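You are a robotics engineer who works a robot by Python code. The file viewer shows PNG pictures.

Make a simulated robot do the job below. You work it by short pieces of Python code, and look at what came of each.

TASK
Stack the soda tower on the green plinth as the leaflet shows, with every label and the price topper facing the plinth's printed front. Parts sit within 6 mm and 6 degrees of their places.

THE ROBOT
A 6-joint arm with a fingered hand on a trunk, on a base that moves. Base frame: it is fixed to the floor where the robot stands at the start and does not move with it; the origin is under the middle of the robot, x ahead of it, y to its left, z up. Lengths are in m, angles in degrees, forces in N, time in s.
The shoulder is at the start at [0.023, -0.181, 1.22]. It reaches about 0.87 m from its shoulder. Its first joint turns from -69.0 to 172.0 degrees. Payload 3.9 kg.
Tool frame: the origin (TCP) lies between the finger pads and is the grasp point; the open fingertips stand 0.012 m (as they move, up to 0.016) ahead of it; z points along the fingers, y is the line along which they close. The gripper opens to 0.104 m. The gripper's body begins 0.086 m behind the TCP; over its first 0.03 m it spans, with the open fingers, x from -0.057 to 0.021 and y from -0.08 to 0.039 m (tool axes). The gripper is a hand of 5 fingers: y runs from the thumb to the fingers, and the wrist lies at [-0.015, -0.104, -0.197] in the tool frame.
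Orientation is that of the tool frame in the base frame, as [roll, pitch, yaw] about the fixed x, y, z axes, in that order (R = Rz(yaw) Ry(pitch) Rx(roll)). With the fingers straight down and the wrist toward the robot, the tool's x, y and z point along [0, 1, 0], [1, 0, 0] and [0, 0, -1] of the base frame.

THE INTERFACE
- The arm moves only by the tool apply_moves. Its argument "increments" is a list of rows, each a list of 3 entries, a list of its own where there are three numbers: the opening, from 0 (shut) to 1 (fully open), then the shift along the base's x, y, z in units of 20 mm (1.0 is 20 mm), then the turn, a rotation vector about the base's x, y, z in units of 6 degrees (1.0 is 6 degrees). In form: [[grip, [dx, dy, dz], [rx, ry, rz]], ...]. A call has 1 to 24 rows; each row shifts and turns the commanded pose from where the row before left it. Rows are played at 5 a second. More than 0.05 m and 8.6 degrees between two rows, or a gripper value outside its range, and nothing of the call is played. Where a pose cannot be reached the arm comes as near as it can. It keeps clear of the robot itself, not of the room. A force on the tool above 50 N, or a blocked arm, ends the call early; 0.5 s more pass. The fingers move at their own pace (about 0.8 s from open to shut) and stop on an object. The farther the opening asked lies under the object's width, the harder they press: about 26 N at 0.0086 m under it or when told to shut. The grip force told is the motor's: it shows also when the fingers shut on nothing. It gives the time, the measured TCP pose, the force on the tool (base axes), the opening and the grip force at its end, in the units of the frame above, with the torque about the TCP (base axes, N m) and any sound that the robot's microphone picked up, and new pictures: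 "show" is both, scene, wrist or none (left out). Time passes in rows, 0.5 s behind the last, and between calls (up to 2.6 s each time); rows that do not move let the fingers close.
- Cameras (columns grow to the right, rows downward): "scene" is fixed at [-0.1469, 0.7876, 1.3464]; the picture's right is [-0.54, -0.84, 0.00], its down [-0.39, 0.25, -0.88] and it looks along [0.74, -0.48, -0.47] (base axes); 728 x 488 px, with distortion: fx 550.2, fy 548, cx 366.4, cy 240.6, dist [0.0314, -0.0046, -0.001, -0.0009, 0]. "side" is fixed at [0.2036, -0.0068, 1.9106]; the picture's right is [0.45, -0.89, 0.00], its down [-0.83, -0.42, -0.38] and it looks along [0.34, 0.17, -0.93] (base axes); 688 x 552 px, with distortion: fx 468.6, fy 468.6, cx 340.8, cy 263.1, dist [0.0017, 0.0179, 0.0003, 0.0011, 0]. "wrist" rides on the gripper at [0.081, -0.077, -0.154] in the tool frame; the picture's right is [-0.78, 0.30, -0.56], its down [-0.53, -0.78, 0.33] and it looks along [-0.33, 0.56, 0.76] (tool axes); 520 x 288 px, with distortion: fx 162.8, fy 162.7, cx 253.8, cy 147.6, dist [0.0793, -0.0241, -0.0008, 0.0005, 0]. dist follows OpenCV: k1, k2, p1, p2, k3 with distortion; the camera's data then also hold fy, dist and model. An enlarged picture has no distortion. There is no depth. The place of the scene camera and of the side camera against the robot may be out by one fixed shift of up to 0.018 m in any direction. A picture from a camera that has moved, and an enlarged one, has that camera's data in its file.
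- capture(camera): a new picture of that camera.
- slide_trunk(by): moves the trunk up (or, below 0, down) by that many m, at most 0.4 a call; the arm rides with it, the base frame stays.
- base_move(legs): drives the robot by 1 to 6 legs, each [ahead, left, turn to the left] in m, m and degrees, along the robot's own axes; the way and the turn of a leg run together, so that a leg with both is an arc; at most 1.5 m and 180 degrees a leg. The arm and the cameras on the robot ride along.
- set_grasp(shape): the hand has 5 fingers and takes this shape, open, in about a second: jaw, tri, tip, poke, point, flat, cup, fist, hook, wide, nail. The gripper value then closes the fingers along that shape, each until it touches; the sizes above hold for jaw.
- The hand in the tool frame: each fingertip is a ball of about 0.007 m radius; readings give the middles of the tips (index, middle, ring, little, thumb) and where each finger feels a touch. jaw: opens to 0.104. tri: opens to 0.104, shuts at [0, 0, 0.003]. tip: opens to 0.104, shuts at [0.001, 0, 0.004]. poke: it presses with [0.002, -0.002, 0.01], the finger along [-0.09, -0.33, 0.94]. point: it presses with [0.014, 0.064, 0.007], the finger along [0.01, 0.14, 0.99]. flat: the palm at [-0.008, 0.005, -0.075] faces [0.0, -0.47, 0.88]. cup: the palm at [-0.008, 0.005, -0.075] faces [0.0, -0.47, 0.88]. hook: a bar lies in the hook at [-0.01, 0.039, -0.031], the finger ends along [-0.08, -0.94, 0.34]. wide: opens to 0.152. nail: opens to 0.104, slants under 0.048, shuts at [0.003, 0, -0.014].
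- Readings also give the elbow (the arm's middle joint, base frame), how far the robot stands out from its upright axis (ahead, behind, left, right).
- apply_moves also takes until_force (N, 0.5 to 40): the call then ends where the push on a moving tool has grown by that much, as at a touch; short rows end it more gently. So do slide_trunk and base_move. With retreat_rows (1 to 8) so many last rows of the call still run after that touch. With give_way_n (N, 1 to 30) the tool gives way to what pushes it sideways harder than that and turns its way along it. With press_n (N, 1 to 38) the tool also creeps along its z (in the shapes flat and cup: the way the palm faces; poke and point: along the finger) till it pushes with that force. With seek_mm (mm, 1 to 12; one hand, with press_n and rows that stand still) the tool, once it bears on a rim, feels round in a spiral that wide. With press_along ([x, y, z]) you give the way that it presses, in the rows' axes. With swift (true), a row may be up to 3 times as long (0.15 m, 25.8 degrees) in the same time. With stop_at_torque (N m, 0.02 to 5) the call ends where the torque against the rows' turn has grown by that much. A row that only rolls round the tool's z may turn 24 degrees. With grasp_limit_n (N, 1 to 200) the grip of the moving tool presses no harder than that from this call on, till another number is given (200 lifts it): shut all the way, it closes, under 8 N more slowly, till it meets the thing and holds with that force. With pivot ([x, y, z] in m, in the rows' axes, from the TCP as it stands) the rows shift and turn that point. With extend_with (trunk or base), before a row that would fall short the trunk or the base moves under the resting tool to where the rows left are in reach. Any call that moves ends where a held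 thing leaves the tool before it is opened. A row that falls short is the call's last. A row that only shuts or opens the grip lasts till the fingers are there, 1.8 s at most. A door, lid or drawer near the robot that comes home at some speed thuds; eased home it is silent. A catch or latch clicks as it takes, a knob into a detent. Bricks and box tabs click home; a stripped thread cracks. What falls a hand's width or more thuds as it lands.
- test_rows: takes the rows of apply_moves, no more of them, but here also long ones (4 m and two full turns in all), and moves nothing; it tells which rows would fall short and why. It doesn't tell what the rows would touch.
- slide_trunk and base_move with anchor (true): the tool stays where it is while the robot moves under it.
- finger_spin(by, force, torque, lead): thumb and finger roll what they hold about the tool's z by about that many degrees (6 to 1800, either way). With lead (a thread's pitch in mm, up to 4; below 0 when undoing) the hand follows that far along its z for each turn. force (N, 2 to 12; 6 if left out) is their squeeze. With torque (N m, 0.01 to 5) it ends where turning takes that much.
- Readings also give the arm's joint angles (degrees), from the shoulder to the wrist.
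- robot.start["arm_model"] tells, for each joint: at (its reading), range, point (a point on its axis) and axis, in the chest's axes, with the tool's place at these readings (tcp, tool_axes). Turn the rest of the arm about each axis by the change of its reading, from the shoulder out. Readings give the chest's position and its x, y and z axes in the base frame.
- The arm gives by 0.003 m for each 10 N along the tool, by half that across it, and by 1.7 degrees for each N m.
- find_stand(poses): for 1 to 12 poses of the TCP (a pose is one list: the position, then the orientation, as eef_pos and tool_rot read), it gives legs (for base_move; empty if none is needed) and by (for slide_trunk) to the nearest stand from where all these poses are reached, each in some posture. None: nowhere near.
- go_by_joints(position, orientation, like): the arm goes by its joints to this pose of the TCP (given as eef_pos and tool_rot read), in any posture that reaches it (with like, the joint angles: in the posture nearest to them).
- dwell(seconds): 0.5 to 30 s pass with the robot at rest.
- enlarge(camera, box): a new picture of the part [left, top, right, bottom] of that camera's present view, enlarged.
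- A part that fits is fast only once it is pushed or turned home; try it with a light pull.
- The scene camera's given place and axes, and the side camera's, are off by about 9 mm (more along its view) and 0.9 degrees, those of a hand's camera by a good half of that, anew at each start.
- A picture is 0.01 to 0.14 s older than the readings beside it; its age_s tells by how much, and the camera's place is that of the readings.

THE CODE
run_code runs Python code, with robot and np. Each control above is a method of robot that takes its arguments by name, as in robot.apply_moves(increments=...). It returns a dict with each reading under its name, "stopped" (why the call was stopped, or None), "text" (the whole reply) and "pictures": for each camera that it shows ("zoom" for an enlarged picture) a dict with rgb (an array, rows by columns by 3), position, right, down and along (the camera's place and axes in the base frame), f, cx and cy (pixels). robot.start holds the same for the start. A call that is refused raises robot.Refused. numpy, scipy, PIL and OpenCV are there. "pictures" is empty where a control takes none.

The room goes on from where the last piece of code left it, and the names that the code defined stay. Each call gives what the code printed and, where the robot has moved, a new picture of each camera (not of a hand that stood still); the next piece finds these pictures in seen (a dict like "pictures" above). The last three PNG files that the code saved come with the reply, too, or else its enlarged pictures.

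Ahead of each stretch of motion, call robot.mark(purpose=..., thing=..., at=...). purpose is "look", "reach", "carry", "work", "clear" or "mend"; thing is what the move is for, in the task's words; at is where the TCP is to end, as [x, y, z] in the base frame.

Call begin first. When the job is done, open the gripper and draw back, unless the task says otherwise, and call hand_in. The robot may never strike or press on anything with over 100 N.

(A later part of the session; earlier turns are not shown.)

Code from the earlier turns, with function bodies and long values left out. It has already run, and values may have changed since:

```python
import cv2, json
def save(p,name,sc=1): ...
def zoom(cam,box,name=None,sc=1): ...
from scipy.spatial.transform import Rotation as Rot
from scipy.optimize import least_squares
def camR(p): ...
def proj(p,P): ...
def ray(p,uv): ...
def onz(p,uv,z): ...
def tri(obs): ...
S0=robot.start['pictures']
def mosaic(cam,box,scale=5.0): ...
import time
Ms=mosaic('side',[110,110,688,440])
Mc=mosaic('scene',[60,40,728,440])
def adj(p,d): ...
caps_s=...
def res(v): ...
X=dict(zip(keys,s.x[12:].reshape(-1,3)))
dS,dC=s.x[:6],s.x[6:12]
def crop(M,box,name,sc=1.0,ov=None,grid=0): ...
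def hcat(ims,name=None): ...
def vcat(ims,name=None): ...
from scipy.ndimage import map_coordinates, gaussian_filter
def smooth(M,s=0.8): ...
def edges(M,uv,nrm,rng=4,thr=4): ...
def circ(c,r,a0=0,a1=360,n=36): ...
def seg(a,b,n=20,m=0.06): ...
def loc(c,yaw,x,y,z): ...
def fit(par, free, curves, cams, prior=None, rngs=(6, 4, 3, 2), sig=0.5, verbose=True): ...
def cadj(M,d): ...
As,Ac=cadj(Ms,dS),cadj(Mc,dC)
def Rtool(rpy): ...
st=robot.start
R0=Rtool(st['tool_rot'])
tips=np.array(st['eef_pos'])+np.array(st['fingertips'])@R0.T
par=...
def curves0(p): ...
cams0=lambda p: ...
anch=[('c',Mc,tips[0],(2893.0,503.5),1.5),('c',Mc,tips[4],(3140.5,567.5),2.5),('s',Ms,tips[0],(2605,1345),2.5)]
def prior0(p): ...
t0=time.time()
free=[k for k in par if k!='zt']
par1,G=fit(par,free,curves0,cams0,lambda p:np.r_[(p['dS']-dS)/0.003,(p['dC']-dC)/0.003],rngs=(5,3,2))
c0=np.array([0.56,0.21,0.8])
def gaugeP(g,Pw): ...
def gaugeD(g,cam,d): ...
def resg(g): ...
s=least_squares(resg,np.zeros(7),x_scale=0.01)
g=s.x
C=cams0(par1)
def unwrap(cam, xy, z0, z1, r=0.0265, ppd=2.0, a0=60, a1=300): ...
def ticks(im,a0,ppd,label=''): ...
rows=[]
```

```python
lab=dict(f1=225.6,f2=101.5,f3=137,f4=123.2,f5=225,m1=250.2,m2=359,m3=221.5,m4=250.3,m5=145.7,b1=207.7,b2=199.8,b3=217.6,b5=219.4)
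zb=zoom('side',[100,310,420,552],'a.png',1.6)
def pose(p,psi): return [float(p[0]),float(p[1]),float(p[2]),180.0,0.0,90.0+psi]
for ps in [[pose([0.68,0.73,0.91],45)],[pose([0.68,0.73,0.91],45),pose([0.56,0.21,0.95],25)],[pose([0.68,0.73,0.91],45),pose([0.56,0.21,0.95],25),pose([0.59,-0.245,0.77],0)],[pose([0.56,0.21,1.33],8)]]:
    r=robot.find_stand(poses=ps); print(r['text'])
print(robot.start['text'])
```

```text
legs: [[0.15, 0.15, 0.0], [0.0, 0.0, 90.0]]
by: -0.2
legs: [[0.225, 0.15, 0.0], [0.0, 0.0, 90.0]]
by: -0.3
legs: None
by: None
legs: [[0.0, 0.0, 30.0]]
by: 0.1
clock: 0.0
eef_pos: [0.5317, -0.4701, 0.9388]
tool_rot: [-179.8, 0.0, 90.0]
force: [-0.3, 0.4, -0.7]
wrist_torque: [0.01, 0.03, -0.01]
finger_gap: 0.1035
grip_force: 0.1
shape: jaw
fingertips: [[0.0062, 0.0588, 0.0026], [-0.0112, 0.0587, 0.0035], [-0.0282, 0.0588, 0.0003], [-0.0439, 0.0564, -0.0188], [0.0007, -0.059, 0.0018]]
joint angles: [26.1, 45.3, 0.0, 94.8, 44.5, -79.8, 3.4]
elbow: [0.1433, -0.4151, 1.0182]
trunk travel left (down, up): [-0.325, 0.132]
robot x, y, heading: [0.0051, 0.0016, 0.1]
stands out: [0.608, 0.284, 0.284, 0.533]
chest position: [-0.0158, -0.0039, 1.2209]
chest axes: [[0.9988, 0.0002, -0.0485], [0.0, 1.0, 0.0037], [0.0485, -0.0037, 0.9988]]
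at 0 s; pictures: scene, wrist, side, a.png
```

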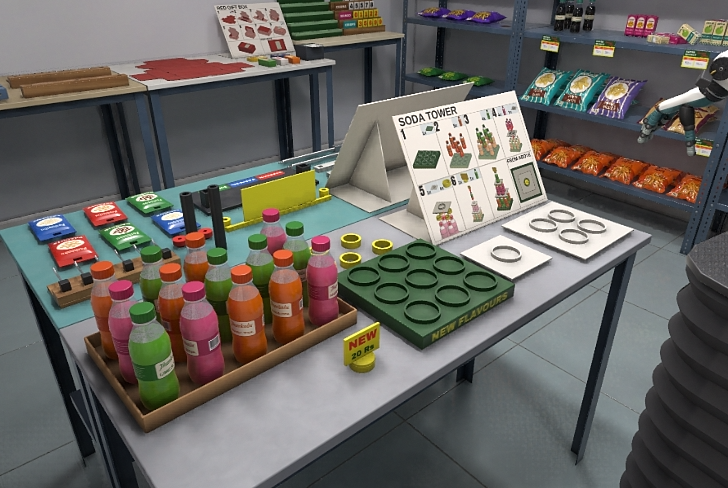

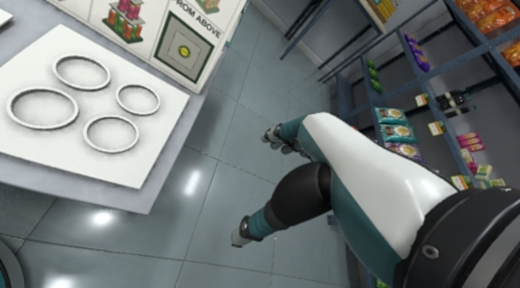

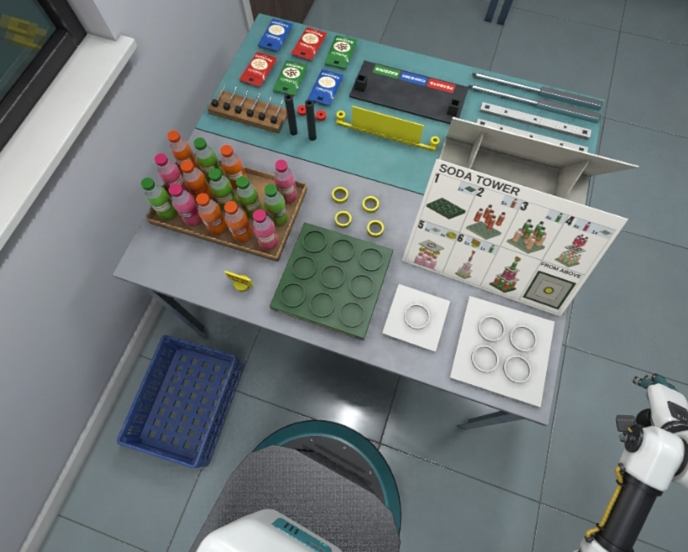

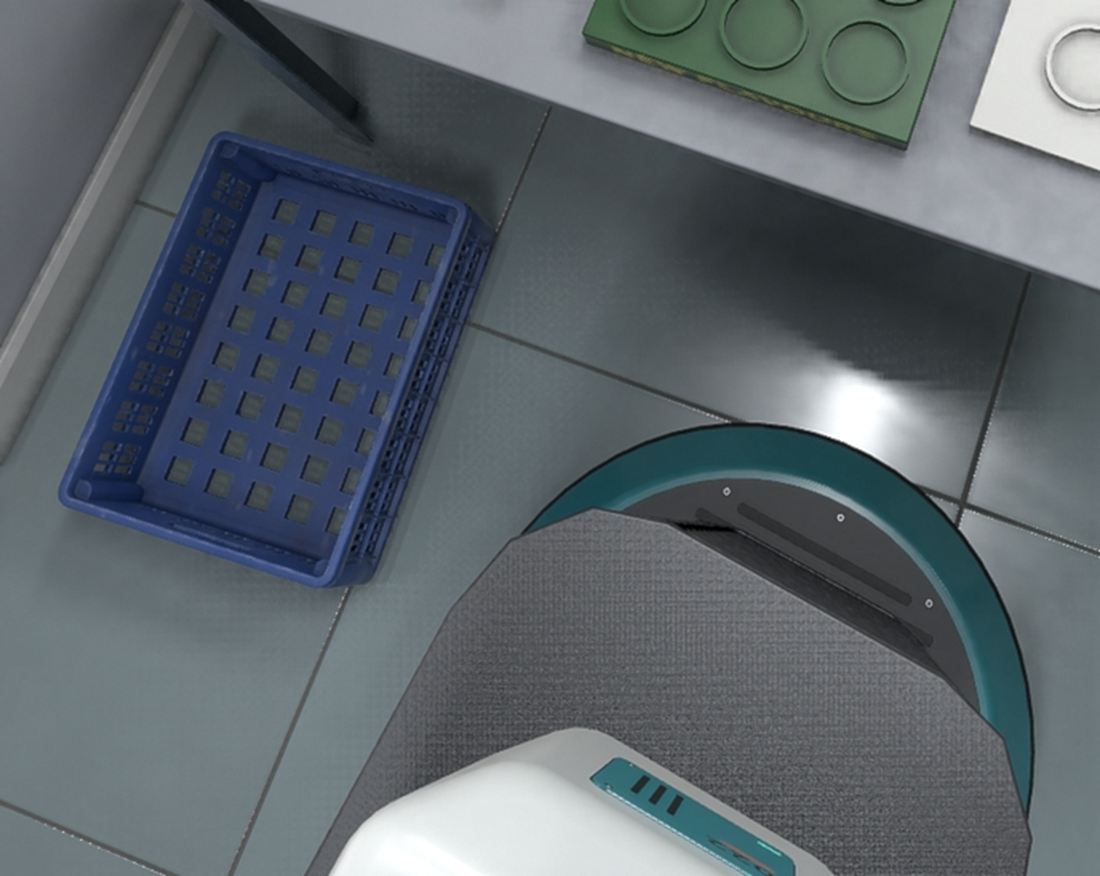

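```python
def applyG(par,g):
    p=dict(par); p['dS']=gaugeD(g,'side',par['dS']); p['dC']=gaugeD(g,'scene',par['dC'])
    def mv(kxy,kz): return gaugeP(g,np.r_[par[kxy],par[kz]])
    for kxy,kz in [('pc','pz'),('Lc','tz'),('Sc','tz')]+[('co%d'%i,'cz') for i in range(4)]+[('k'+k,'capz') for k in caps_s]:
        p[kxy]=mv(kxy,kz)[:2]
    p['pz']=mv('pc','pz')[2];p['tz']=mv('Sc','tz')[2];p['cz']=mv('co2','cz')[2];p['capz']=mv('km3','capz')[2]
    for k in ['pyaw','Lyaw','Syaw']: p[k]=par[k]+g[3]
    for k in ['pa','ps','pro','pri','La','Ls','Sa']: p[k]=par[k]*(1+g[4])
    return p
W=applyG(par1,g)
for k in ['pc','pz','tz','cz','capz','Lc','Sc']: print(k,W[k])
zbA=adj(zb,W['dS']); As=cadj(Ms,W['dS']); Ac=cadj(Mc,W['dC'])
fl=onz(zbA,np.array([[494,237],[373,578],[374,142]])/1.6,0.0); print('basket floor, table leg',fl)
for z in (0.1,0.12,0.15): print(z,onz(zbA,np.array([[470,207],[330,587]])/1.6,z))
for a in [(515,538),(592,508),(452,608)]:
    print(a,tri([(zbA,np.array(a)/1.6),(Ac,np.array([1406,487])/0.45)]))
print(onz(zbA,np.array([[515,538],[592,508],[452,608],[668,520],[940,675],[1003,738],[1031,840],[310,875]])/1.6,0.95))
tabz=W['pz']-0.03
print('table',onz(As,np.array([[7,412],[1091,785],[214,47]])/0.5,tabz))
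AM=robot.start['arm_model']
def FK(q):
    # q: 7 joint readings (deg) -> tcp, R, elbow, wrist in chest axes
    Rm=np.eye(3); t=np.zeros(3); pts=[]
    for i in range(7):
        pts.append(Rm@np.array(AM['point'][i])+t)
        if i==2: continue
        ax=np.array(AM['axis'][i]);ax=ax/np.linalg.norm(ax); pt=np.array(AM['point'][i])
        Ri=cv2.Rodrigues(ax*np.radians(q[i]-AM['at'][i]))[0]
        t=Rm@(pt-Ri@pt)+t; Rm=Rm@Ri
    return Rm@np.array(AM['tcp'])+t, Rm@np.array(AM['tool_axes']).T, np.array(pts)
p_,R_,pts_=FK(st['joint angles']); Rc=np.array(st['chest axes']).T; pc_=np.array(st['chest position'])
print(Rc@p_+pc_, Rc@R_, pts_@Rc.T+pc_)
```

```text
pc [0.5615 0.2085]
pz 0.77959825023179
tz 0.7610497884480683
cz 0.7656309759451466
capz 0.9162741398910129
Lc [ 0.5907 -0.2479]
Sc [ 0.5687 -0.026 ]
basket floor, table leg [[ 0.3061  0.5024  0.    ]
 [-0.0692  0.4269  0.    ]
 [ 0.3373  0.6905  0.    ]]
0.1 [[ 0.317   0.5172  0.1   ]
 [-0.0824  0.4391  0.1   ]]
0.12 [[ 0.3158  0.5114  0.12  ]
 [-0.0792  0.4342  0.12  ]]
0.15 [[ 0.3139  0.5027  0.15  ]
 [-0.0745  0.4268  0.15  ]]
(515, 538) (array([0.1325, 0.1451, 1.0127]), [np.float64(0.008307644604079768), np.float64(0.008307644604079852)])
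(592, 508) (array([0.1546, 0.1158, 0.996 ]), [np.float64(7.115592482673103e-05), np.float64(7.115592482677368e-05)])
(452, 608) (array([0.1068, 0.1613, 1.0258]), [np.float64(0.02532422883315114), np.float64(0.025324228833151205)])
[[ 0.1194  0.1521  0.95  ]
 [ 0.1522  0.122   0.95  ]
 [ 0.0734  0.1644  0.95  ]
 [ 0.166   0.0812  0.95  ]
 [ 0.1649 -0.0866  0.95  ]
 [ 0.153  -0.1293  0.95  ]
 [ 0.1169 -0.1619  0.95  ]
 [-0.0671  0.1627  0.95  ]]
table [[ 0.3124  0.7381  0.7496]
 [ 0.4726 -0.401   0.7496]
 [ 0.8079  0.8052  0.7496]]
[ 0.5306 -0.466   0.9412] [[-0.0002  0.9999 -0.0003]
 [ 1.      0.0002 -0.0019]
 [-0.0019 -0.0003 -1.    ]] [[ 0.0228 -0.111   1.22  ]
 [ 0.0228 -0.1807  1.2201]
 [ 0.0505 -0.2513  1.156 ]
 [ 0.1426 -0.4159  1.0183]
 [ 0.2396 -0.4313  1.0436]
 [ 0.4262 -0.4807  1.1386]
 [ 0.4593 -0.4808  1.0946]]
at 0 s; pictures: none, as the robot has not moved
```

```python
AX=[np.array(a)/max(np.linalg.norm(a),1e-9) for a in AM['axis']]; PT=[np.array(a) for a in AM['point']]
JI=[0,1,3,4,5,6]; QL=np.array(AM['range'])[:,0]; QH=np.array(AM['range'])[:,1]; Q0=np.array(AM['at'])
KS=[np.array([[0,-a[2],a[1]],[a[2],0,-a[0]],[-a[1],a[0],0]]) for a in AX]; K2=[k@k for k in KS]
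TCP0=np.array(AM['tcp']); TA0=np.array(AM['tool_axes']).T; I3=np.eye(3)
def FKJ(q):
    Rm=I3; t=np.zeros(3); ps=[];ax=[]
    for i in JI:
        ps.append(Rm@PT[i]+t); ax.append(Rm@AX[i])
        a=np.radians(q[i]-Q0[i]); Ri=I3+np.sin(a)*KS[i]+(1-np.cos(a))*K2[i]
        t=Rm@(PT[i]-Ri@PT[i])+t; Rm=Rm@Ri
    p=Rm@TCP0+t; ps=np.array(ps);ax=np.array(ax); d=p-ps
    Jv=np.c_[ax[:,1]*d[:,2]-ax[:,2]*d[:,1],ax[:,2]*d[:,0]-ax[:,0]*d[:,2],ax[:,0]*d[:,1]-ax[:,1]*d[:,0]]
    return p,Rm@TA0,np.vstack([Jv.T,0.2*ax.T]),ps
def IK(p,Rt,q,it=40):
    q=np.array(q,float)
    for k in range(it):
        pp,Rr,J,ps=FKJ(q); e=np.r_[p-pp,0.2*cv2.Rodrigues(Rt@Rr.T)[0].ravel()]
        n=np.linalg.norm(e)
        if n<3e-4: return q,True
        dq=np.linalg.solve(J.T@J+(1e-5+0.02*n*n*10)*np.eye(6),J.T@e); m=np.abs(dq).max()
        if m>0.4: dq*=0.4/m
        q[JI]+=np.degrees(dq); q=np.clip(q,QL,QH)
    return q,False
def Rz(a): a=np.radians(a); return np.array([[np.cos(a),-np.sin(a),0],[np.sin(a),np.cos(a),0],[0,0,1]])
def Rdown(psi): return Rz(psi)@np.array([[0,1,0],[1,0,0],[0,0,-1.]])
ch0=np.array(st['chest position'])-np.r_[st['robot x, y, heading'][:2],0]; Rc0=np.array(st['chest axes']).T
def chest(b): return np.array([b[0],b[1],b[3]])+Rz(b[2])@ch0, Rz(b[2])@Rc0
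def IKw(b,p,Rt,q,it=40):
    c,Rc=chest(b) if len(b)==4 else b; return IK(Rc.T@(np.array(p)-c),Rc.T@Rt,q,it)
def yawrange(b,p,step=10):
    c,Rc=chest(b); sh=c+Rc@PT[1]; a0=np.degrees(np.arctan2(p[1]-sh[1],p[0]-sh[0]))
    for da in (10,30,50,-10):
        q,ok=IKw(b,p,Rdown(a0+da),Q0,80)
        if ok: break
    if not ok: return None
    out=[]
    for sg in (-1,1):
        qq=q;a=a0+da
        for k in range(25):
            q2,ok=IKw(b,p,Rdown(a+sg*step),qq,20)
            if not ok or np.abs(q2-qq).max()>50: break
            qq=q2;a+=sg*step
        out.append(round(a))
    return out
slots={(i,j):loc(W['pc'],W['pyaw'],i*W['ps'],j*W['ps'],W['pz']) for i in(-1,0,1) for j in (-1,0,1)}
t0=time.time()
for b in [(0.15,0.15,45,-0.05),(0.15,0.15,60,-0.05),(0.15,0.15,75,-0.05),(0.17,0.16,90,-0.05),(0.15,0.15,60,-0.15)]:
    print(b)
    print('  pick',{k:yawrange(b,np.r_[W['k'+k],0.92]) for k in caps_s})
    print('  place',{k:yawrange(b,slots[k]+[0,0,0.16]) for k in [(-1,-1),(-1,1),(0,0),(1,-1),(1,1)]})
    print('  trayL',yawrange(b,np.r_[W['Lc'],0.77]),'trayS',yawrange(b,np.r_[W['Sc'],0.77]),'col',yawrange(b,np.r_[W['co1'],0.765]))
print(time.time()-t0)
```

```text
(0.15, 0.15, 45, -0.05)
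  pick {'f1': None, 'f2': [107, 137], 'f3': [103, 143], 'f4': [79, 109], 'f5': [63, 83], 'm1': None, 'm2': [72, 102], 'm3': [58, 138], 'm4': [43, 133], 'm5': [7, 107], 'b1': None, 'b2': [47, 57], 'b3': [-7, 103], 'b5': [-67, 143]}
  place {(-1, -1): None, (-1, 1): None, (0, 0): None, (1, -1): None, (1, 1): [68, 118]}
  trayL None trayS None col [-100, 130]
(0.15, 0.15, 60, -0.05)
  pick {'f1': [51, 131], 'f2': [38, 158], 'f3': [34, 124], 'f4': [-21, 119], 'f5': [-18, 142], 'm1': [16, 106], 'm2': [-18, 132], 'm3': [-42, 158], 'm4': [-27, 133], 'm5': [-14, 136], 'b1': None, 'b2': [-3, 97], 'b3': [-37, 123], 'b5': [-29, 131]}
  place {(-1, -1): None, (-1, 1): None, (0, 0): None, (1, -1): None, (1, 1): None}
  trayL None trayS None col [-64, 36]
(0.15, 0.15, 75, -0.05)
  pick {'f1': [-29, 151], 'f2': [-13, 147], 'f3': [-7, 153], 'f4': [17, 157], 'f5': [40, 40], 'm1': [-15, 125], 'm2': [-49, 161], 'm3': [-13, 147], 'm4': [11, 151], 'm5': [23, 33], 'b1': [10, 100], 'b2': [-24, 126], 'b3': [-39, 151], 'b5': [9, 29]}
  place {(-1, -1): None, (-1, 1): None, (0, 0): None, (1, -1): None, (1, 1): None}
  trayL None trayS None col None
(0.17, 0.16, 90, -0.05)
  pick {'f1': [1, 161], 'f2': [27, 167], 'f3': [52, 52], 'f4': None, 'f5': None, 'm1': [-45, 165], 'm2': [11, 161], 'm3': None, 'm4': None, 'm5': None, 'b1': [-31, 129], 'b2': [-15, 165], 'b3': None, 'b5': None}
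  place {(-1, -1): None, (-1, 1): None, (0, 0): None, (1, -1): None, (1, 1): None}
  trayL None trayS None col None
(0.15, 0.15, 60, -0.15)
  pick {'f1': [51, 131], 'f2': [38, 138], 'f3': [34, 74], 'f4': None, 'f5': [102, 122], 'm1': [16, 106], 'm2': [-18, 132], 'm3': [-22, 118], 'm4': [3, 53], 'm5': [76, 116], 'b1': None, 'b2': [-3, 97], 'b3': [-37, 123], 'b5': [11, 111]}
  place {(-1, -1): None, (-1, 1): None, (0, 0): None, (1, -1): None, (1, 1): None}
  trayL None trayS None col None
10.09019923210144
at 0 s; pictures: none, as the robot has not moved
```

```python
def FKb(Q):
    n=len(Q); Rm=np.tile(I3,(n,1,1)); t=np.zeros((n,3)); ps=[];ax=[]
    for i in JI:
        ps.append(Rm@PT[i]+t); ax.append(Rm@AX[i])
        a=np.radians(Q[:,i]-Q0[i])[:,None,None]; Ri=I3+np.sin(a)*KS[i]+(1-np.cos(a))*K2[i]
        t=np.einsum('nij,nj->ni',Rm,PT[i]-Ri@PT[i])+t; Rm=Rm@Ri
    p=Rm@TCP0+t; ps=np.stack(ps,1);ax=np.stack(ax,1)
    J=np.concatenate([np.cross(ax,p[:,None]-ps),0.2*ax],2).transpose(0,2,1)
    return p,Rm@TA0,J,ps
def IKb(Pt,Rt,Q,it=40):
    Q=np.array(np.broadcast_to(Q,(len(Pt),7)),float); act=np.arange(len(Pt)); ok=np.zeros(len(Pt),bool)
    for k in range(it):
        p,Rr,J,_=FKb(Q[act]); e=np.c_[Pt[act]-p,0.2*Rot.from_matrix(Rt[act]@Rr.transpose(0,2,1)).as_rotvec()]
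        n=np.linalg.norm(e,axis=1); d=n<5e-4; ok[act[d]]=True
        act=act[~d];J=J[~d];e=e[~d];n=n[~d]
        if not len(act): break
        Jt=J.transpose(0,2,1); dq=np.linalg.solve(Jt@J+(1e-5+0.1*n*n)[:,None,None]*np.eye(6),Jt@e[...,None])[...,0]
        dq*=np.minimum(1,0.4/np.abs(dq).max(1))[:,None]
        q=Q[act]; q[:,JI]+=np.degrees(dq); Q[act]=np.clip(q,QL,QH)
    return Q,ok
gx=np.arange(0.0,0.85,0.05); gy=np.arange(-0.9,0.41,0.05); gp=np.arange(-150,211,15); gz=[-0.55,-0.43,-0.31,-0.19,-0.07]
XX,YY,PP=np.meshgrid(gx,gy,gp,indexing='ij'); RT=np.array([Rdown(a) for a in PP.ravel()])
t0=time.time(); MAP={}
for z in gz:
    Pt=np.c_[XX.ravel(),YY.ravel(),np.full(XX.size,z)]
    Q,ok=IKb((Pt-ch0*[1,1,0])@Rc0,Rc0.T@RT,Q0,40)
    MAP[z]=(Q.reshape(*XX.shape,7),ok.reshape(XX.shape))
print(time.time()-t0)
def drawmap(ok,title):
    S=36; im=np.full((len(gx)*S+20,len(gy)*S,3),255,np.uint8)
    for i,x in enumerate(gx):
        for j,y in enumerate(gy):
            c=((len(gy)-1-j)*S+S//2,(len(gx)-1-i)*S+S//2+20)
            cv2.circle(im,c,1,(0,0,0),-1)
            for k,a in enumerate(gp[:-1]):
                if ok[i,j,k]: cv2.line(im,c,(int(c[0]-16*np.sin(np.radians(a))),int(c[1]-16*np.cos(np.radians(a)))),(200,0,0),1,cv2.LINE_AA)
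        cv2.putText(im,'%.2f'%x,(0,c[1]),1,0.8,(0,0,255))
    for j,y in enumerate(gy): cv2.putText(im,'%.2f'%y,((len(gy)-1-j)*S,12),1,0.7,(0,0,255))
    cv2.putText(im,title,(60,40),1,1.5,(0,100,0),2); return im
ims=[drawmap(MAP[z][1],str(z)) for z in gz]
vcat(ims[:2],'a.png');vcat(ims[2:4],'b.png');vcat(ims[4:],'c.png');
```

```text
37.354206800460815
at 0 s; pictures: a.png, b.png, c.png
```

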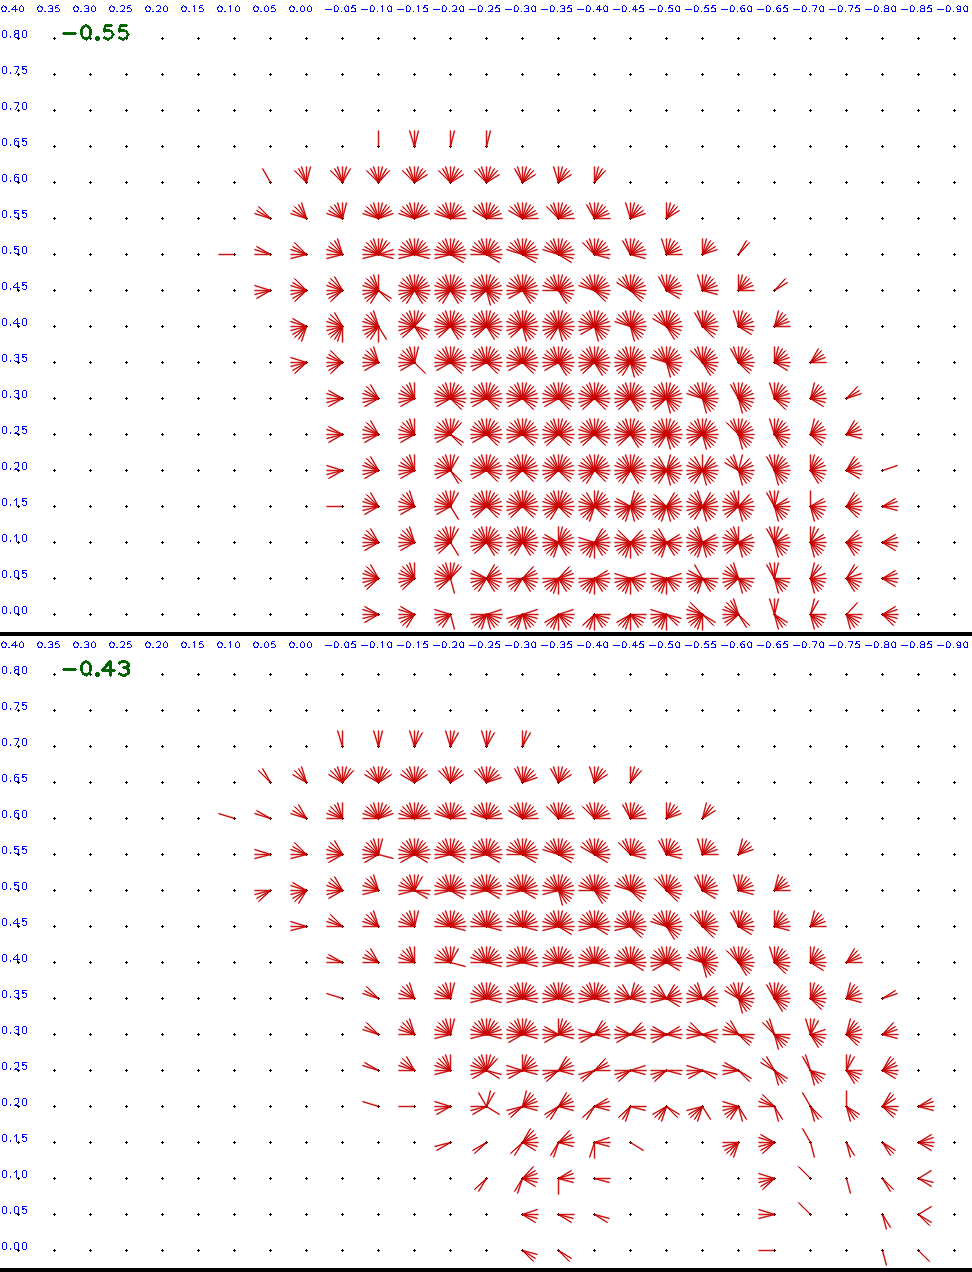

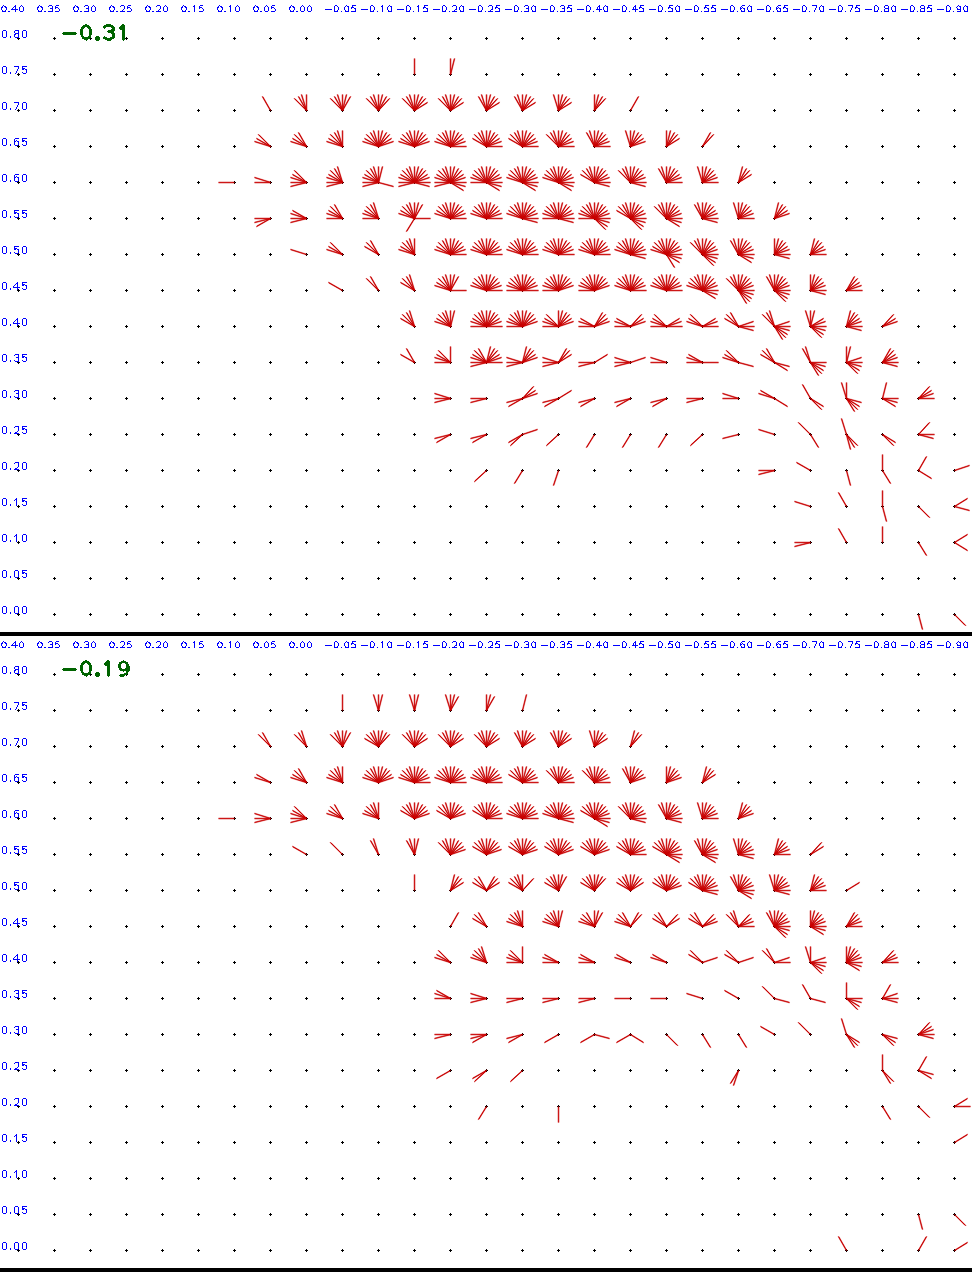

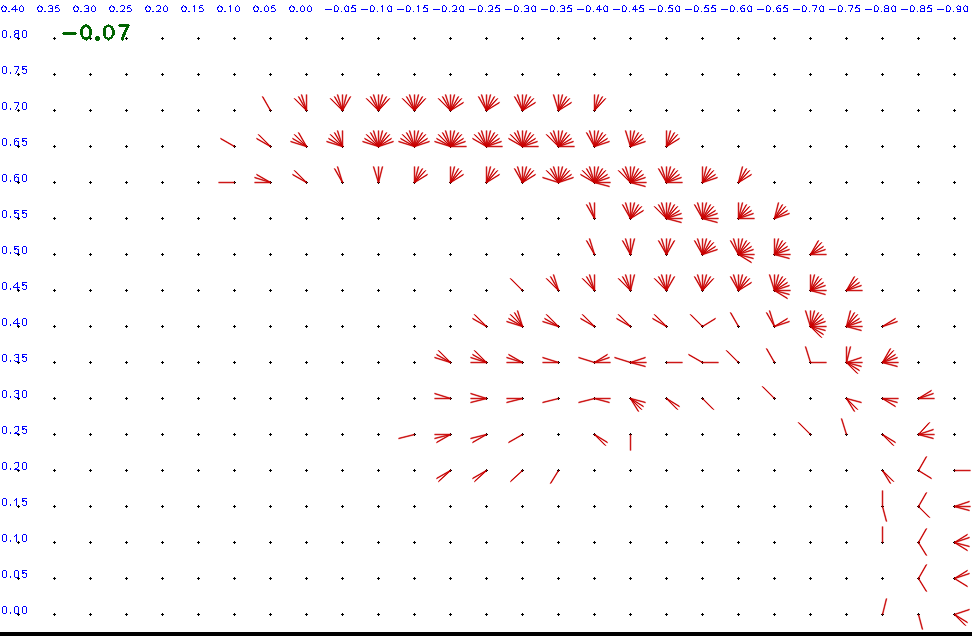

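```python
rng=np.random.default_rng(0)
def allsol(p,Rt,n=200):
    Q=QL+(QH-QL)*rng.random((n,7)); Q,ok=IKb(np.tile(p,(n,1)),np.tile(Rt,(n,1,1)),Q,80); out=[]
    for q in Q[ok]:
        if all(np.abs(q-o).max()>3 for o in out): out.append(q)
    return out
for p in [(0.55,-0.3,-0.4),(0.35,-0.4,-0.4),(0.35,-0.4,-0.2),(0.2,-0.55,-0.3),(0.5,-0.3,-0.07),(0.55,-0.5,-0.07),(0.6,-0.1,-0.3),(0.1,-0.6,-0.3)]:
    for psi in (-40,0,40):
        S=allsol(Rc0.T@(np.array(p)-ch0*[1,1,0]),Rc0.T@Rdown(psi),120)
        print(p,psi,[q[JI].round().astype(int).tolist() for q in S])
```

```text
(0.55, -0.3, -0.4) -40 [[25, 1, 86, -22, -80, 38]]
(0.55, -0.3, -0.4) 0 [[22, 12, 94, 12, -76, 1]]
(0.55, -0.3, -0.4) 40 [[29, 21, 85, 44, -83, -39], [31, 31, 65, -123, 74, 125]]
(0.35, -0.4, -0.4) -40 [[-17, 72, 118, -151, 69, -103], [-57, 105, 126, 7, -58, 133], [-17, 38, 125, 4, -80, 61], [-57, 141, 119, -156, 47, -25]]
(0.35, -0.4, -0.4) 0 []
(0.35, -0.4, -0.4) 40 []
(0.35, -0.4, -0.2) -40 []
(0.35, -0.4, -0.2) 0 []
(0.35, -0.4, -0.2) 40 []
(0.2, -0.55, -0.3) -40 []
(0.2, -0.55, -0.3) 0 []
(0.2, -0.55, -0.3) 40 []
(0.5, -0.3, -0.07) -40 []
(0.5, -0.3, -0.07) 0 [[-14, 141, 100, -49, 29, -168]]
(0.5, -0.3, -0.07) 40 [[59, 40, 84, -117, 112, 152], [-19, 134, 93, -12, 40, 121]]
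(0.55, -0.5, -0.07) -40 [[65, 46, 75, -162, 105, -165], [-24, 142, 92, 102, -39, 68], [64, 30, 80, 4, -109, 20], [-27, 137, 68, -59, 45, -144]]
(0.55, -0.5, -0.07) 0 [[-27, 141, 76, 154, -36, -15], [65, 40, 78, 37, -106, -8], [67, 51, 61, -136, 97, 158], [-28, 128, 64, -26, 43, 150]]
(0.55, -0.5, -0.07) 40 [[86, 46, 28, -136, 105, 109], [-48, 132, 40, 9, 73, 96], [81, 39, 51, 48, -113, -51]]
(0.6, -0.1, -0.3) -40 [[40, -13, 90, 144, 96, -149]]
(0.6, -0.1, -0.3) 0 [[38, -20, 86, -20, -85, 1]]
(0.6, -0.1, -0.3) 40 [[43, -9, 85, 14, -94, -31], [43, 7, 76, -150, 87, 143]]
(0.1, -0.6, -0.3) -40 []
(0.1, -0.6, -0.3) 0 []
(0.1, -0.6, -0.3) 40 []
at 0 s; pictures: none, as the robot has not moved
```

```python
za=zoom('side',[560,360,688,552]); zc=zoom('scene',[620,40,728,170])
zaA=adj(za,W['dS']); zcA=adj(zc,W['dC'])
def armpts(q,c,Rc):
    p,Rr,J,ps=FKJ(np.array(q,float)); ps=ps@Rc.T+c
    a5=Rc@(J[3:,3]/0.2); w5=ps[3]+a5*((ps[4]-ps[3])@a5)
    return dict(sh=ps[1],el=ps[2],w5=w5,w6=ps[4],w7=ps[5],tcp=Rc@p+c,R=Rc@Rr)
A=armpts(st['joint angles'],pc_,Rc); print(A)
tc=np.array(st['eef_pos']); camp=tc+R0@[0.081,-0.077,-0.154]
PP_=np.array([A['el'],A['w5'],A['w6'],A['w7'],tc,camp,tc+R0@[0,0,-0.086]])
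crop(za,[0,0,2000,2000],'a.png',1.8,[(proj(zaA,PP_),(255,0,0))]); crop(zc,[0,0,2000,2000],'b.png',1.8,[(proj(zcA,PP_),(255,0,0))])
print(za['f'],zc['f'],np.linalg.norm(A['w6']-zaA['position']),np.linalg.norm(A['w6']-zcA['position']))
```

```text
{'sh': array([ 0.0228, -0.1807,  1.2201]), 'el': array([ 0.1426, -0.4159,  1.0183]), 'w5': array([ 0.4233, -0.419 ,  1.1362]), 'w6': array([ 0.4262, -0.4807,  1.1386]), 'w7': array([ 0.4593, -0.4808,  1.0946]), 'tcp': array([ 0.5306, -0.466 ,  0.9412]), 'R': array([[-0.0002,  0.9999, -0.0003],
       [ 1.    ,  0.0002, -0.0019],
       [-0.0019, -0.0003, -1.    ]])}
1348.6 2062.9 0.9333111368120597 1.399452509983476
at 0 s; pictures: a.png, b.png
```

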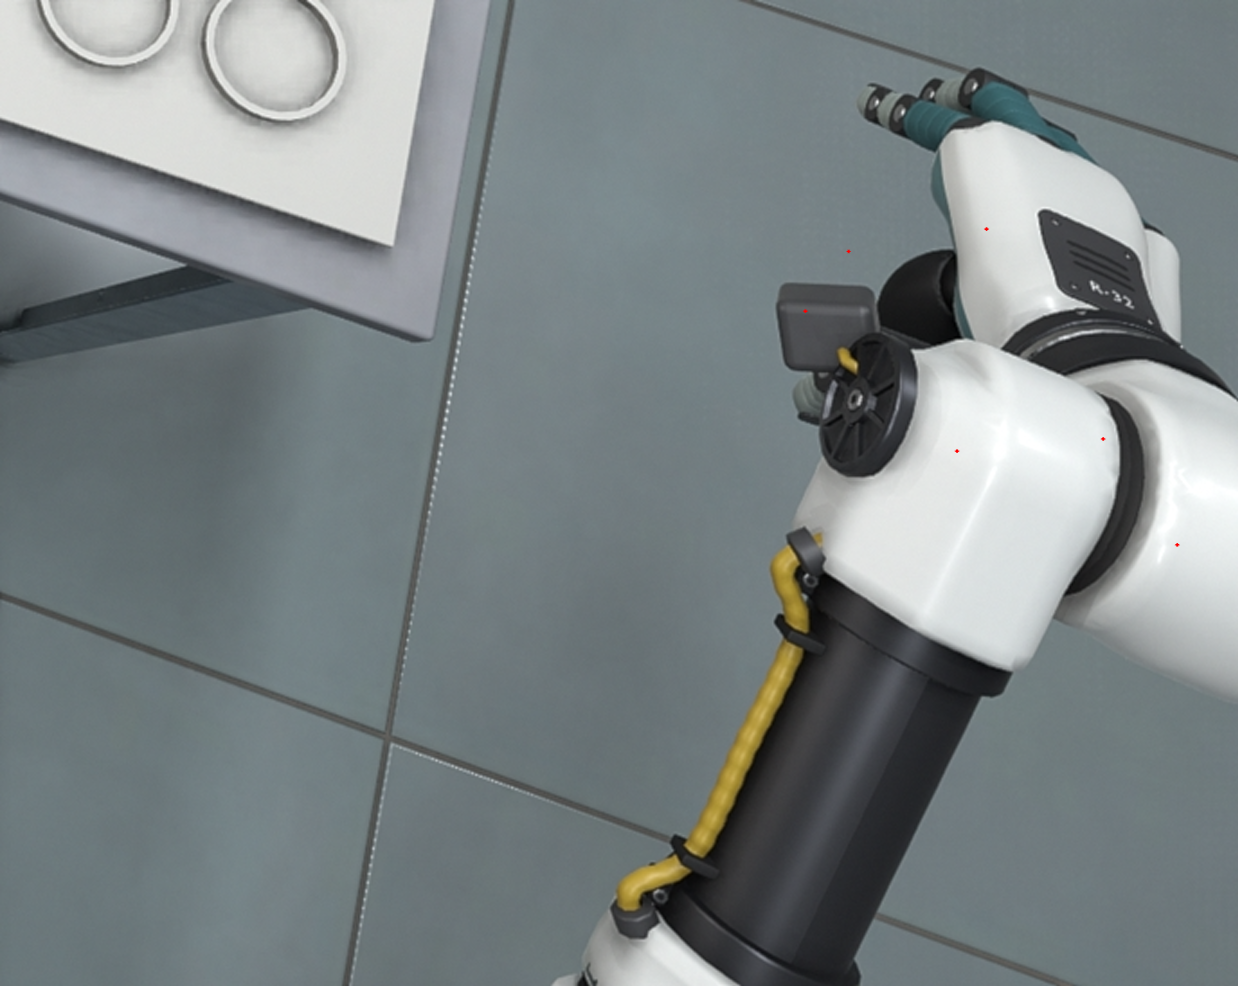

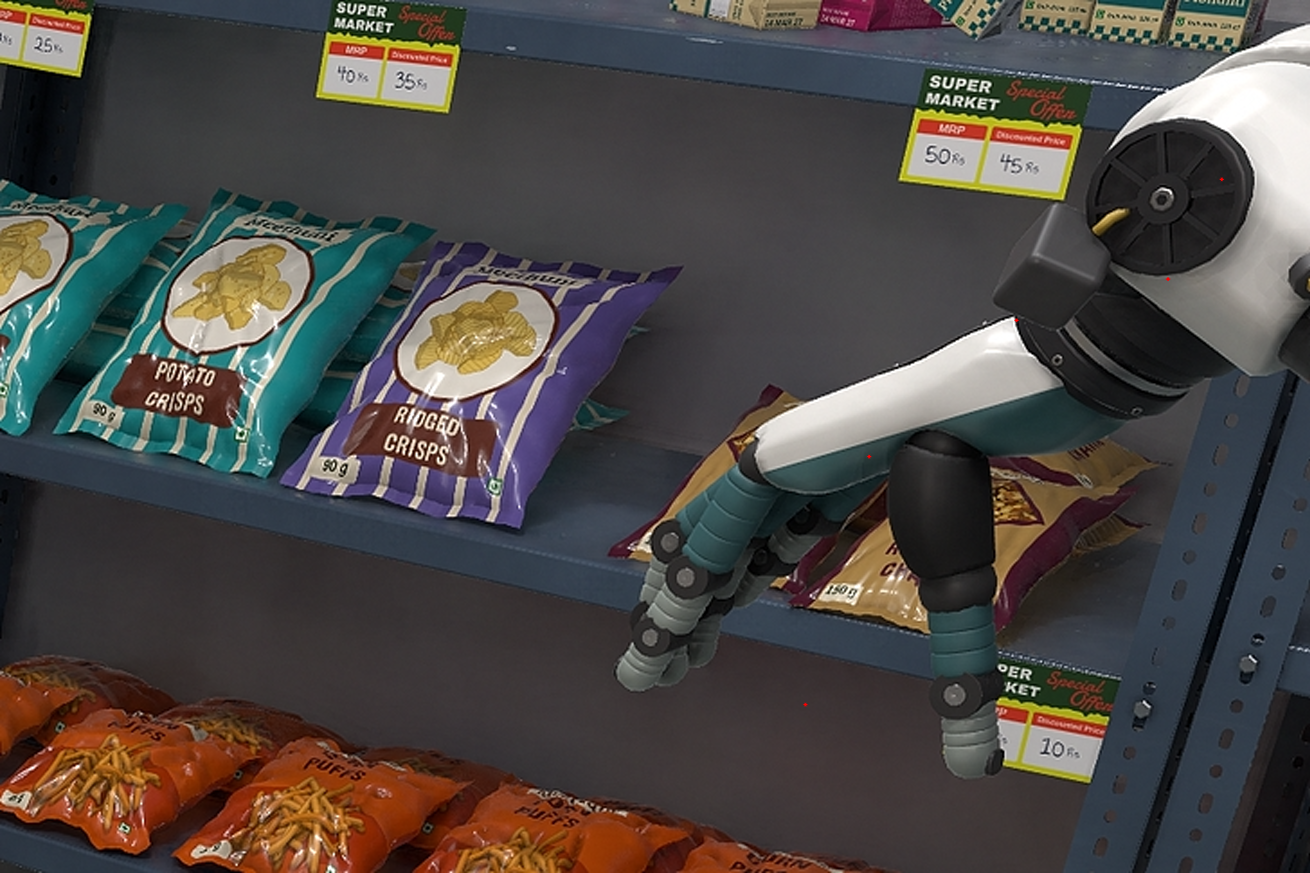

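```python
print('leaflet top',gaugeP(g,tri([(C['s'],np.array([816,122])/0.5),(C['c'],np.array([747,171])/0.45)])[0]),gaugeP(g,tri([(C['s'],np.array([1291,272])/0.5),(C['c'],np.array([1021,115])/0.45)])[0]))
print('leaflet bot',onz(As,np.array([[730,378],[1125,515]])/0.5,0.75),onz(Ac,np.array([[716,401],[841,460]])/0.45,0.75))
print('posts',onz(As,np.array([[457,55],[505,68]])/0.5,0.75), 'crate',onz(As,np.array([[91,270],[419,372],[492,185]])/0.5,0.78))
print('post top',tri([(Ac,np.array([346,330])/0.45),(adj(S0['side'],W['dS']),(309,106))]))
print('topper',[tri([(As,np.array(a)),(Ac,np.array(b))]) for a,b in [((550+(796-724)/3,780+83/3),(1390+96/3,1390+328/3)),((550+(1176-724)/3,780+208/3),(1390+610/3,1390+72/3))]])
def sd_box(Pn,c,yaw,h):
    d=Pn-np.asarray(c); cs,sn=np.cos(yaw),np.sin(yaw)
    q=np.abs(np.stack([cs*d[...,0]+sn*d[...,1],-sn*d[...,0]+cs*d[...,1],d[...,2]],-1))-h
    return np.linalg.norm(np.maximum(q,0),axis=-1)+np.minimum(q.max(-1),0)
def sd_boxR(Pn,c,Rm,h):
    q=np.abs((Pn-c)@Rm)-h; return np.linalg.norm(np.maximum(q,0),axis=-1)+np.minimum(q.max(-1),0)
def sd_cyl(Pn,xy,z0,z1,r):
    a=np.hypot(Pn[...,0]-xy[0],Pn[...,1]-xy[1])-r; b=np.abs(Pn[...,2]-(z0+z1)/2)-(z1-z0)/2
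    return np.hypot(np.maximum(a,0),np.maximum(b,0))+np.minimum(np.maximum(a,b),0)
def sd_bottle(Pn,xy,top):
    return np.minimum(np.minimum(sd_cyl(Pn,xy,top-0.163,top-0.045,0.027),sd_cyl(Pn,xy,top-0.05,top-0.028,0.022)),sd_cyl(Pn,xy,top-0.03,top,0.016))
```

```text
leaflet top [0.8454 0.0855 1.0164] [ 0.8881 -0.3349  1.0144]
leaflet bot [[ 0.6952  0.0696  0.75  ]
 [ 0.7396 -0.351   0.75  ]] [[0.8892 0.089  0.75  ]
 [0.7057 0.0598 0.75  ]]
posts [[0.9301 0.536  0.75  ]
 [0.9395 0.4753 0.75  ]] crate [[0.4841 0.7386 0.78  ]
 [0.5416 0.3603 0.78  ]
 [0.7748 0.4006 0.78  ]]
post top (array([0.9334, 0.472 , 0.8997]), [np.float64(0.0034289951047253558), np.float64(0.0034289951047252517)])
topper [(array([0.4412, 0.4499, 0.8156]), [np.float64(0.00026715500808657453), np.float64(0.0002671550080865157)]), (array([0.4507, 0.3815, 0.8149]), [np.float64(0.0001735853553110537), np.float64(0.00017358535531096232)])]
at 0 s; pictures: none, as the robot has not moved
```

```python
BH=0.1625
WS=dict(crate=set(caps_s),t1=set(),L='table',t2=set(),S='table',top=False,topper='table',collars={0,1,2,3})
def lvl(): 
    z1=W['pz']+BH; return z1,z1+0.003+BH,z1+0.006+2*BH
def slot2(i,j): return loc(W['pc'],W['pyaw'],i*W['Ls'],j*W['Ls'],0)[:2]
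lfA=np.array([0.6952,0.0696,0.75]);lfB=np.array([0.7396,-0.351,0.75]);lfC=np.array([0.8454,0.0855,1.0164])
e1=(lfB-lfA)/np.linalg.norm(lfB-lfA); e2=lfC-lfA; e2-=e1*(e2@e1); l2=np.linalg.norm(e2); e2/=l2
lfR=np.c_[e1,e2,np.cross(e1,e2)]; lfc=(lfA+lfB)/2+e2*l2/2; lfh=np.array([0.212,l2/2,0.003])
def scene_sd(Pn,S,skip=(),detail=False):
    z1,z2,z3=lvl(); D={}
    D['table']=sd_box(Pn,[0.3925+0.5*0.990,0.1685+0.5*0.139,0.735],0.1396,np.array([0.5,0.575,0.015]))
    D['plinth']=sd_box(Pn,np.r_[W['pc'],0.769],W['pyaw'],np.array([0.125,0.125,0.019]))
    D['crate']=sd_box(Pn,[0.6295,0.5696,0.765],0.16,np.array([0.119,0.192,0.015]))
    D['leaflet']=np.minimum(sd_boxR(Pn,lfc,lfR,lfh),sd_box(Pn,[0.99,-0.115,0.885],0.12,np.array([0.12,0.215,0.135])))
    D['posts']=np.minimum(sd_cyl(Pn,(0.930,0.536),0.75,0.90,0.013),sd_cyl(Pn,(0.9395,0.4753),0.75,0.90,0.013))
    D['yboard']=sd_box(Pn,[1.03,0.25,0.80],0.12,np.array([0.02,0.16,0.05]))
    D['wall']=(0.885-(Pn[...,1]-0.115*Pn[...,0]))*0.993-0.0
    for k in S['crate']: D[k]=sd_bottle(Pn,W['k'+k],W['capz'])
    for ij in S['t1']: D[ij]=sd_bottle(Pn,loc(W['pc'],W['pyaw'],ij[0]*W['ps'],ij[1]*W['ps'],0),z1)
    if S['L']=='tower': D['L']=sd_box(Pn,np.r_[W['pc'],z1+0.0015],W['pyaw'],np.array([0.109,0.109,0.0095]))
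    elif S['L']=='table': D['L']=sd_box(Pn,np.r_[W['Lc'],0.76],W['Lyaw'],np.array([0.109,0.109,0.0095]))
    for ij in S['t2']: D[('t2',)+ij]=sd_bottle(Pn,slot2(*ij),z2)
    if S['S']=='tower': D['S']=sd_box(Pn,np.r_[W['pc'],z2+0.0015],W['pyaw'],np.array([0.069,0.069,0.0095]))
    elif S['S']=='table': D['S']=sd_box(Pn,np.r_[W['Sc'],0.76],W['Syaw'],np.array([0.069,0.069,0.0095]))
    if S['top']: D['top']=sd_bottle(Pn,W['pc'],z3)
    if S['topper']=='table': D['topper']=sd_box(Pn,[0.446,0.4157,0.783],0.138,np.array([0.02,0.036,0.033]))
    elif S['topper']=='tower': D['topper']=sd_box(Pn,np.r_[W['pc'],z3+0.02],W['pyaw'],np.array([0.02,0.036,0.034]))
    for k in skip: D.pop(k,None)
    if detail: return D
    return np.min(list(D.values()),axis=0)
def hand_spheres(gap=0.055):
    h=gap/2; L=[]
    for x in (0.003,-0.018,-0.038):
        for t in np.linspace(0,1,4): L.append((x,-0.065+0.085*t,-0.14+0.052*t,0.021))
    L+=[(0,-0.045,-0.088,0.02),(0,-0.045*0.7-0.3*(h+0.01),-0.06,0.018),(0,-0.045*0.3-0.7*(h+0.01),-0.03,0.013),(0.085,-0.083,-0.163,0.03),(0.045,-0.07,-0.155,0.02),(-0.015,-0.07,-0.155,0.042)]
    for x in (0.007,-0.012): L+=[(x,0.025*0.5+0.5*(h+0.03),-0.06,0.011),(x,h+0.025,-0.04,0.011),(x,h+0.016,-0.018,0.01)]
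    L+=[(-0.03,0.025,-0.05,0.022),(-0.043,0.015,-0.055,0.018)]
    T=[(0.006,h+0.007,0.003,0.008),(-0.011,h+0.007,0.003,0.008),(0,-h-0.008,0.002,0.009)]
    return np.array(L),np.array(T)
def arm_spheres(Q,cpos,Rcs,gap=0.055):
    # batch: Q (n,7), cpos (n,3), Rcs (n,3,3) -> centres (n,m,3), radii (m)
    p,Rr,J,ps=FKb(Q); a5=J[:,3:,3]/0.2; a7=J[:,3:,5]/0.2; a6=J[:,3:,4]/0.2
    w5=ps[:,3]+a5*((ps[:,4]-ps[:,3])*a5).sum(1)[:,None]; sh,el,w6,w7=ps[:,1],ps[:,2],ps[:,4],ps[:,5]
    Cs=[];rs=[]
    for t in np.linspace(0,1,6): Cs.append(sh+(el-sh)*t); rs.append(0.062)
    for t in np.linspace(0,1,8)[1:]: Cs.append(el+(w5-el)*t); rs.append(0.052)
    Cs+=[w5-0.02*a6,w6,w6-0.04*a7,w7]; rs+=[0.045,0.055,0.05,0.043]
    H,T=hand_spheres(gap)
    Cs=np.concatenate([np.stack(Cs,1),p[:,None]+np.einsum('nij,mj->nmi',Rr,H[:,:3])],1); rs=np.r_[rs,H[:,3]]
    return cpos[:,None]+np.einsum('nij,nmj->nmi',Rcs,Cs),rs
def chestb(B):
    Rs=Rot.from_euler('z',B[:,2:3],degrees=True).as_matrix()
    return np.c_[B[:,:2],B[:,3]]+Rs@ch0, Rs@Rc0
def base_clear(B):
    # clearance of the base disc to the basket, and of the trunk to the table's edge
    d1=sd_box(np.c_[B[:,:2],np.zeros(len(B))],[0.118-0.197*0.14,0.4646+0.98*0.14,0],0.198,np.array([0.2,0.14,1]))-0.284
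    n=np.array([0.990,0.139]); dist=(np.array([0.3925,0.1685])-B[:,:2])@n
    a=np.radians(B[:,2])-0.1396; ext=0.115*(np.abs(np.cos(a))+np.abs(np.sin(a)))+0.06
    d3=np.hypot(B[:,0]-0.50,B[:,1]+0.37)-0.284-0.03
    return np.minimum(np.minimum(d1,dist-ext),d3)
def qmargin(Q):
    m=np.minimum(Q-QL,QH-Q)[:,JI]; m[:,2]=np.minimum(m[:,2],Q[:,3]-22); return np.minimum(m.min(1),np.abs(Q[:,5])-12)
def solveB(B,Pt,Rt,Q=None,it=40):
    c,Rcs=chestb(B); RT_=Rcs.transpose(0,2,1)
    Q,ok=IKb(np.einsum('nij,nj->ni',RT_,Pt-c),RT_@Rt,Q0 if Q is None else Q,it); return Q,ok&(Q[:,5]<0),c,Rcs
def Rgrasp(psi,tilt):
    # tilt about the closing axis (tool y)
    return (Rot.from_euler('z',np.atleast_1d(psi)[:,None],degrees=True)*Rot.from_matrix(Rdown(0))*Rot.from_euler('y',np.atleast_1d(tilt)[:,None],degrees=True)).as_matrix()
S5=dict(WS); S5.update(crate={'m5'},t1={(i,j) for i in(-1,0,1) for j in (-1,0,1)},L='tower',t2={(i,j) for i in(-1,1) for j in (-1,1)})
t0=time.time()
for ci in range(4):
    n=30000
    B=np.c_[rng.uniform(0.0,0.26,n),rng.uniform(-0.35,0.18,n),rng.uniform(10,130,n),rng.uniform(-0.15,0.13,n)]
    B=B[base_clear(B)>0.02]; n=len(B)
    psi=rng.uniform(-120,180,n); tl=rng.uniform(-45,45,n)
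    Pt=np.tile(np.r_[W['co%d'%ci],0.763],(n,1))
    Q,ok,c,Rcs=solveB(B,Pt,Rgrasp(psi,tl)); ok&=qmargin(Q)>3
    Cs,rs=arm_spheres(Q[ok],c[ok],Rcs[ok],0.06); cl=(scene_sd(Cs,S5,skip=('table',))-rs).min(1)
    o=np.argsort(-cl)[:4]; print(ci,ok.sum())
    for i in o: print('  ',cl[i].round(3),B[ok][i],psi[ok][i].round(),tl[ok][i].round(),Q[ok][i].round())
print(time.time()-t0)
```

```text
0 2185
   0.041 [ 0.2096 -0.0615 97.1495 -0.0631] 154.0 1.0 [  6.  71.   0.  54. 110. -85. -96.]
   0.04 [  0.1618  -0.1021 104.1516  -0.018 ] 153.0 -23.0 [ -16.   75.    0.   42.  142.  -61. -130.]
   0.04 [ 0.2015  0.075  95.6314  0.1232] 131.0 -11.0 [ -27.   62.    0.   56.  139.  -43. -118.]
   0.04 [ 0.1927 -0.0639 97.5161 -0.0794] 178.0 -25.0 [ -13.   81.    0.   53.  138.  -76. -140.]
1 2622
   0.028 [  0.211   -0.0165 100.0335  -0.0194] 132.0 21.0 [-23.  75.   0.  40. 140. -84. -92.]
   0.011 [ 0.1849  0.0899 96.2057  0.0446] -60.0 -19.0 [-32.  67.   0.  77.  66. -91. 139.]
   0.006 [  0.1859  -0.0574 100.8141  -0.0223] 153.0 6.0 [  -8.   73.    0.   36.  122.  -88. -112.]
   0.004 [  0.1919  -0.0774 107.9594  -0.0229] 162.0 4.0 [ -21.   75.    0.   32.  134.  -88. -124.]
2 3640
   0.033 [ 0.1244  0.0329 86.6183 -0.055 ] 109.0 24.0 [-11.  76.   0.  56. 131. -74. -64.]
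   0.027 [ 0.1884 -0.0327 91.5316  0.0735] 116.0 19.0 [  3.  56.   0.  49. 107. -70. -70.]
   0.023 [  0.2181  -0.1351 104.4576  -0.0886] 116.0 41.0 [  6.  71.   0.  38. 127. -91. -53.]
   0.022 [  0.2285  -0.1594 101.0412  -0.045 ] 122.0 19.0 [ -6.  72.   0.  64. 120. -66. -56.]
3 4322
   0.026 [  0.2014  -0.0415 103.9582  -0.0336] -71.0 -40.0 [ -26.   74.    0.   69.   97. -110.  136.]
   0.012 [ 0.1863  0.002  93.4966 -0.1186] 149.0 43.0 [ -11.   78.    0.   53.  127. -112.  -77.]
   0.012 [  0.2047   0.0015 102.4629   0.0256] 134.0 36.0 [-19.  65.   0.  34. 130. -95. -91.]
   0.011 [ 0.2144 -0.0181 94.5391  0.0424] -84.0 -22.0 [ -11.   57.    0.   77.   70. -111.  159.]
52.42291021347046
at 0 s; pictures: none, as the robot has not moved
```

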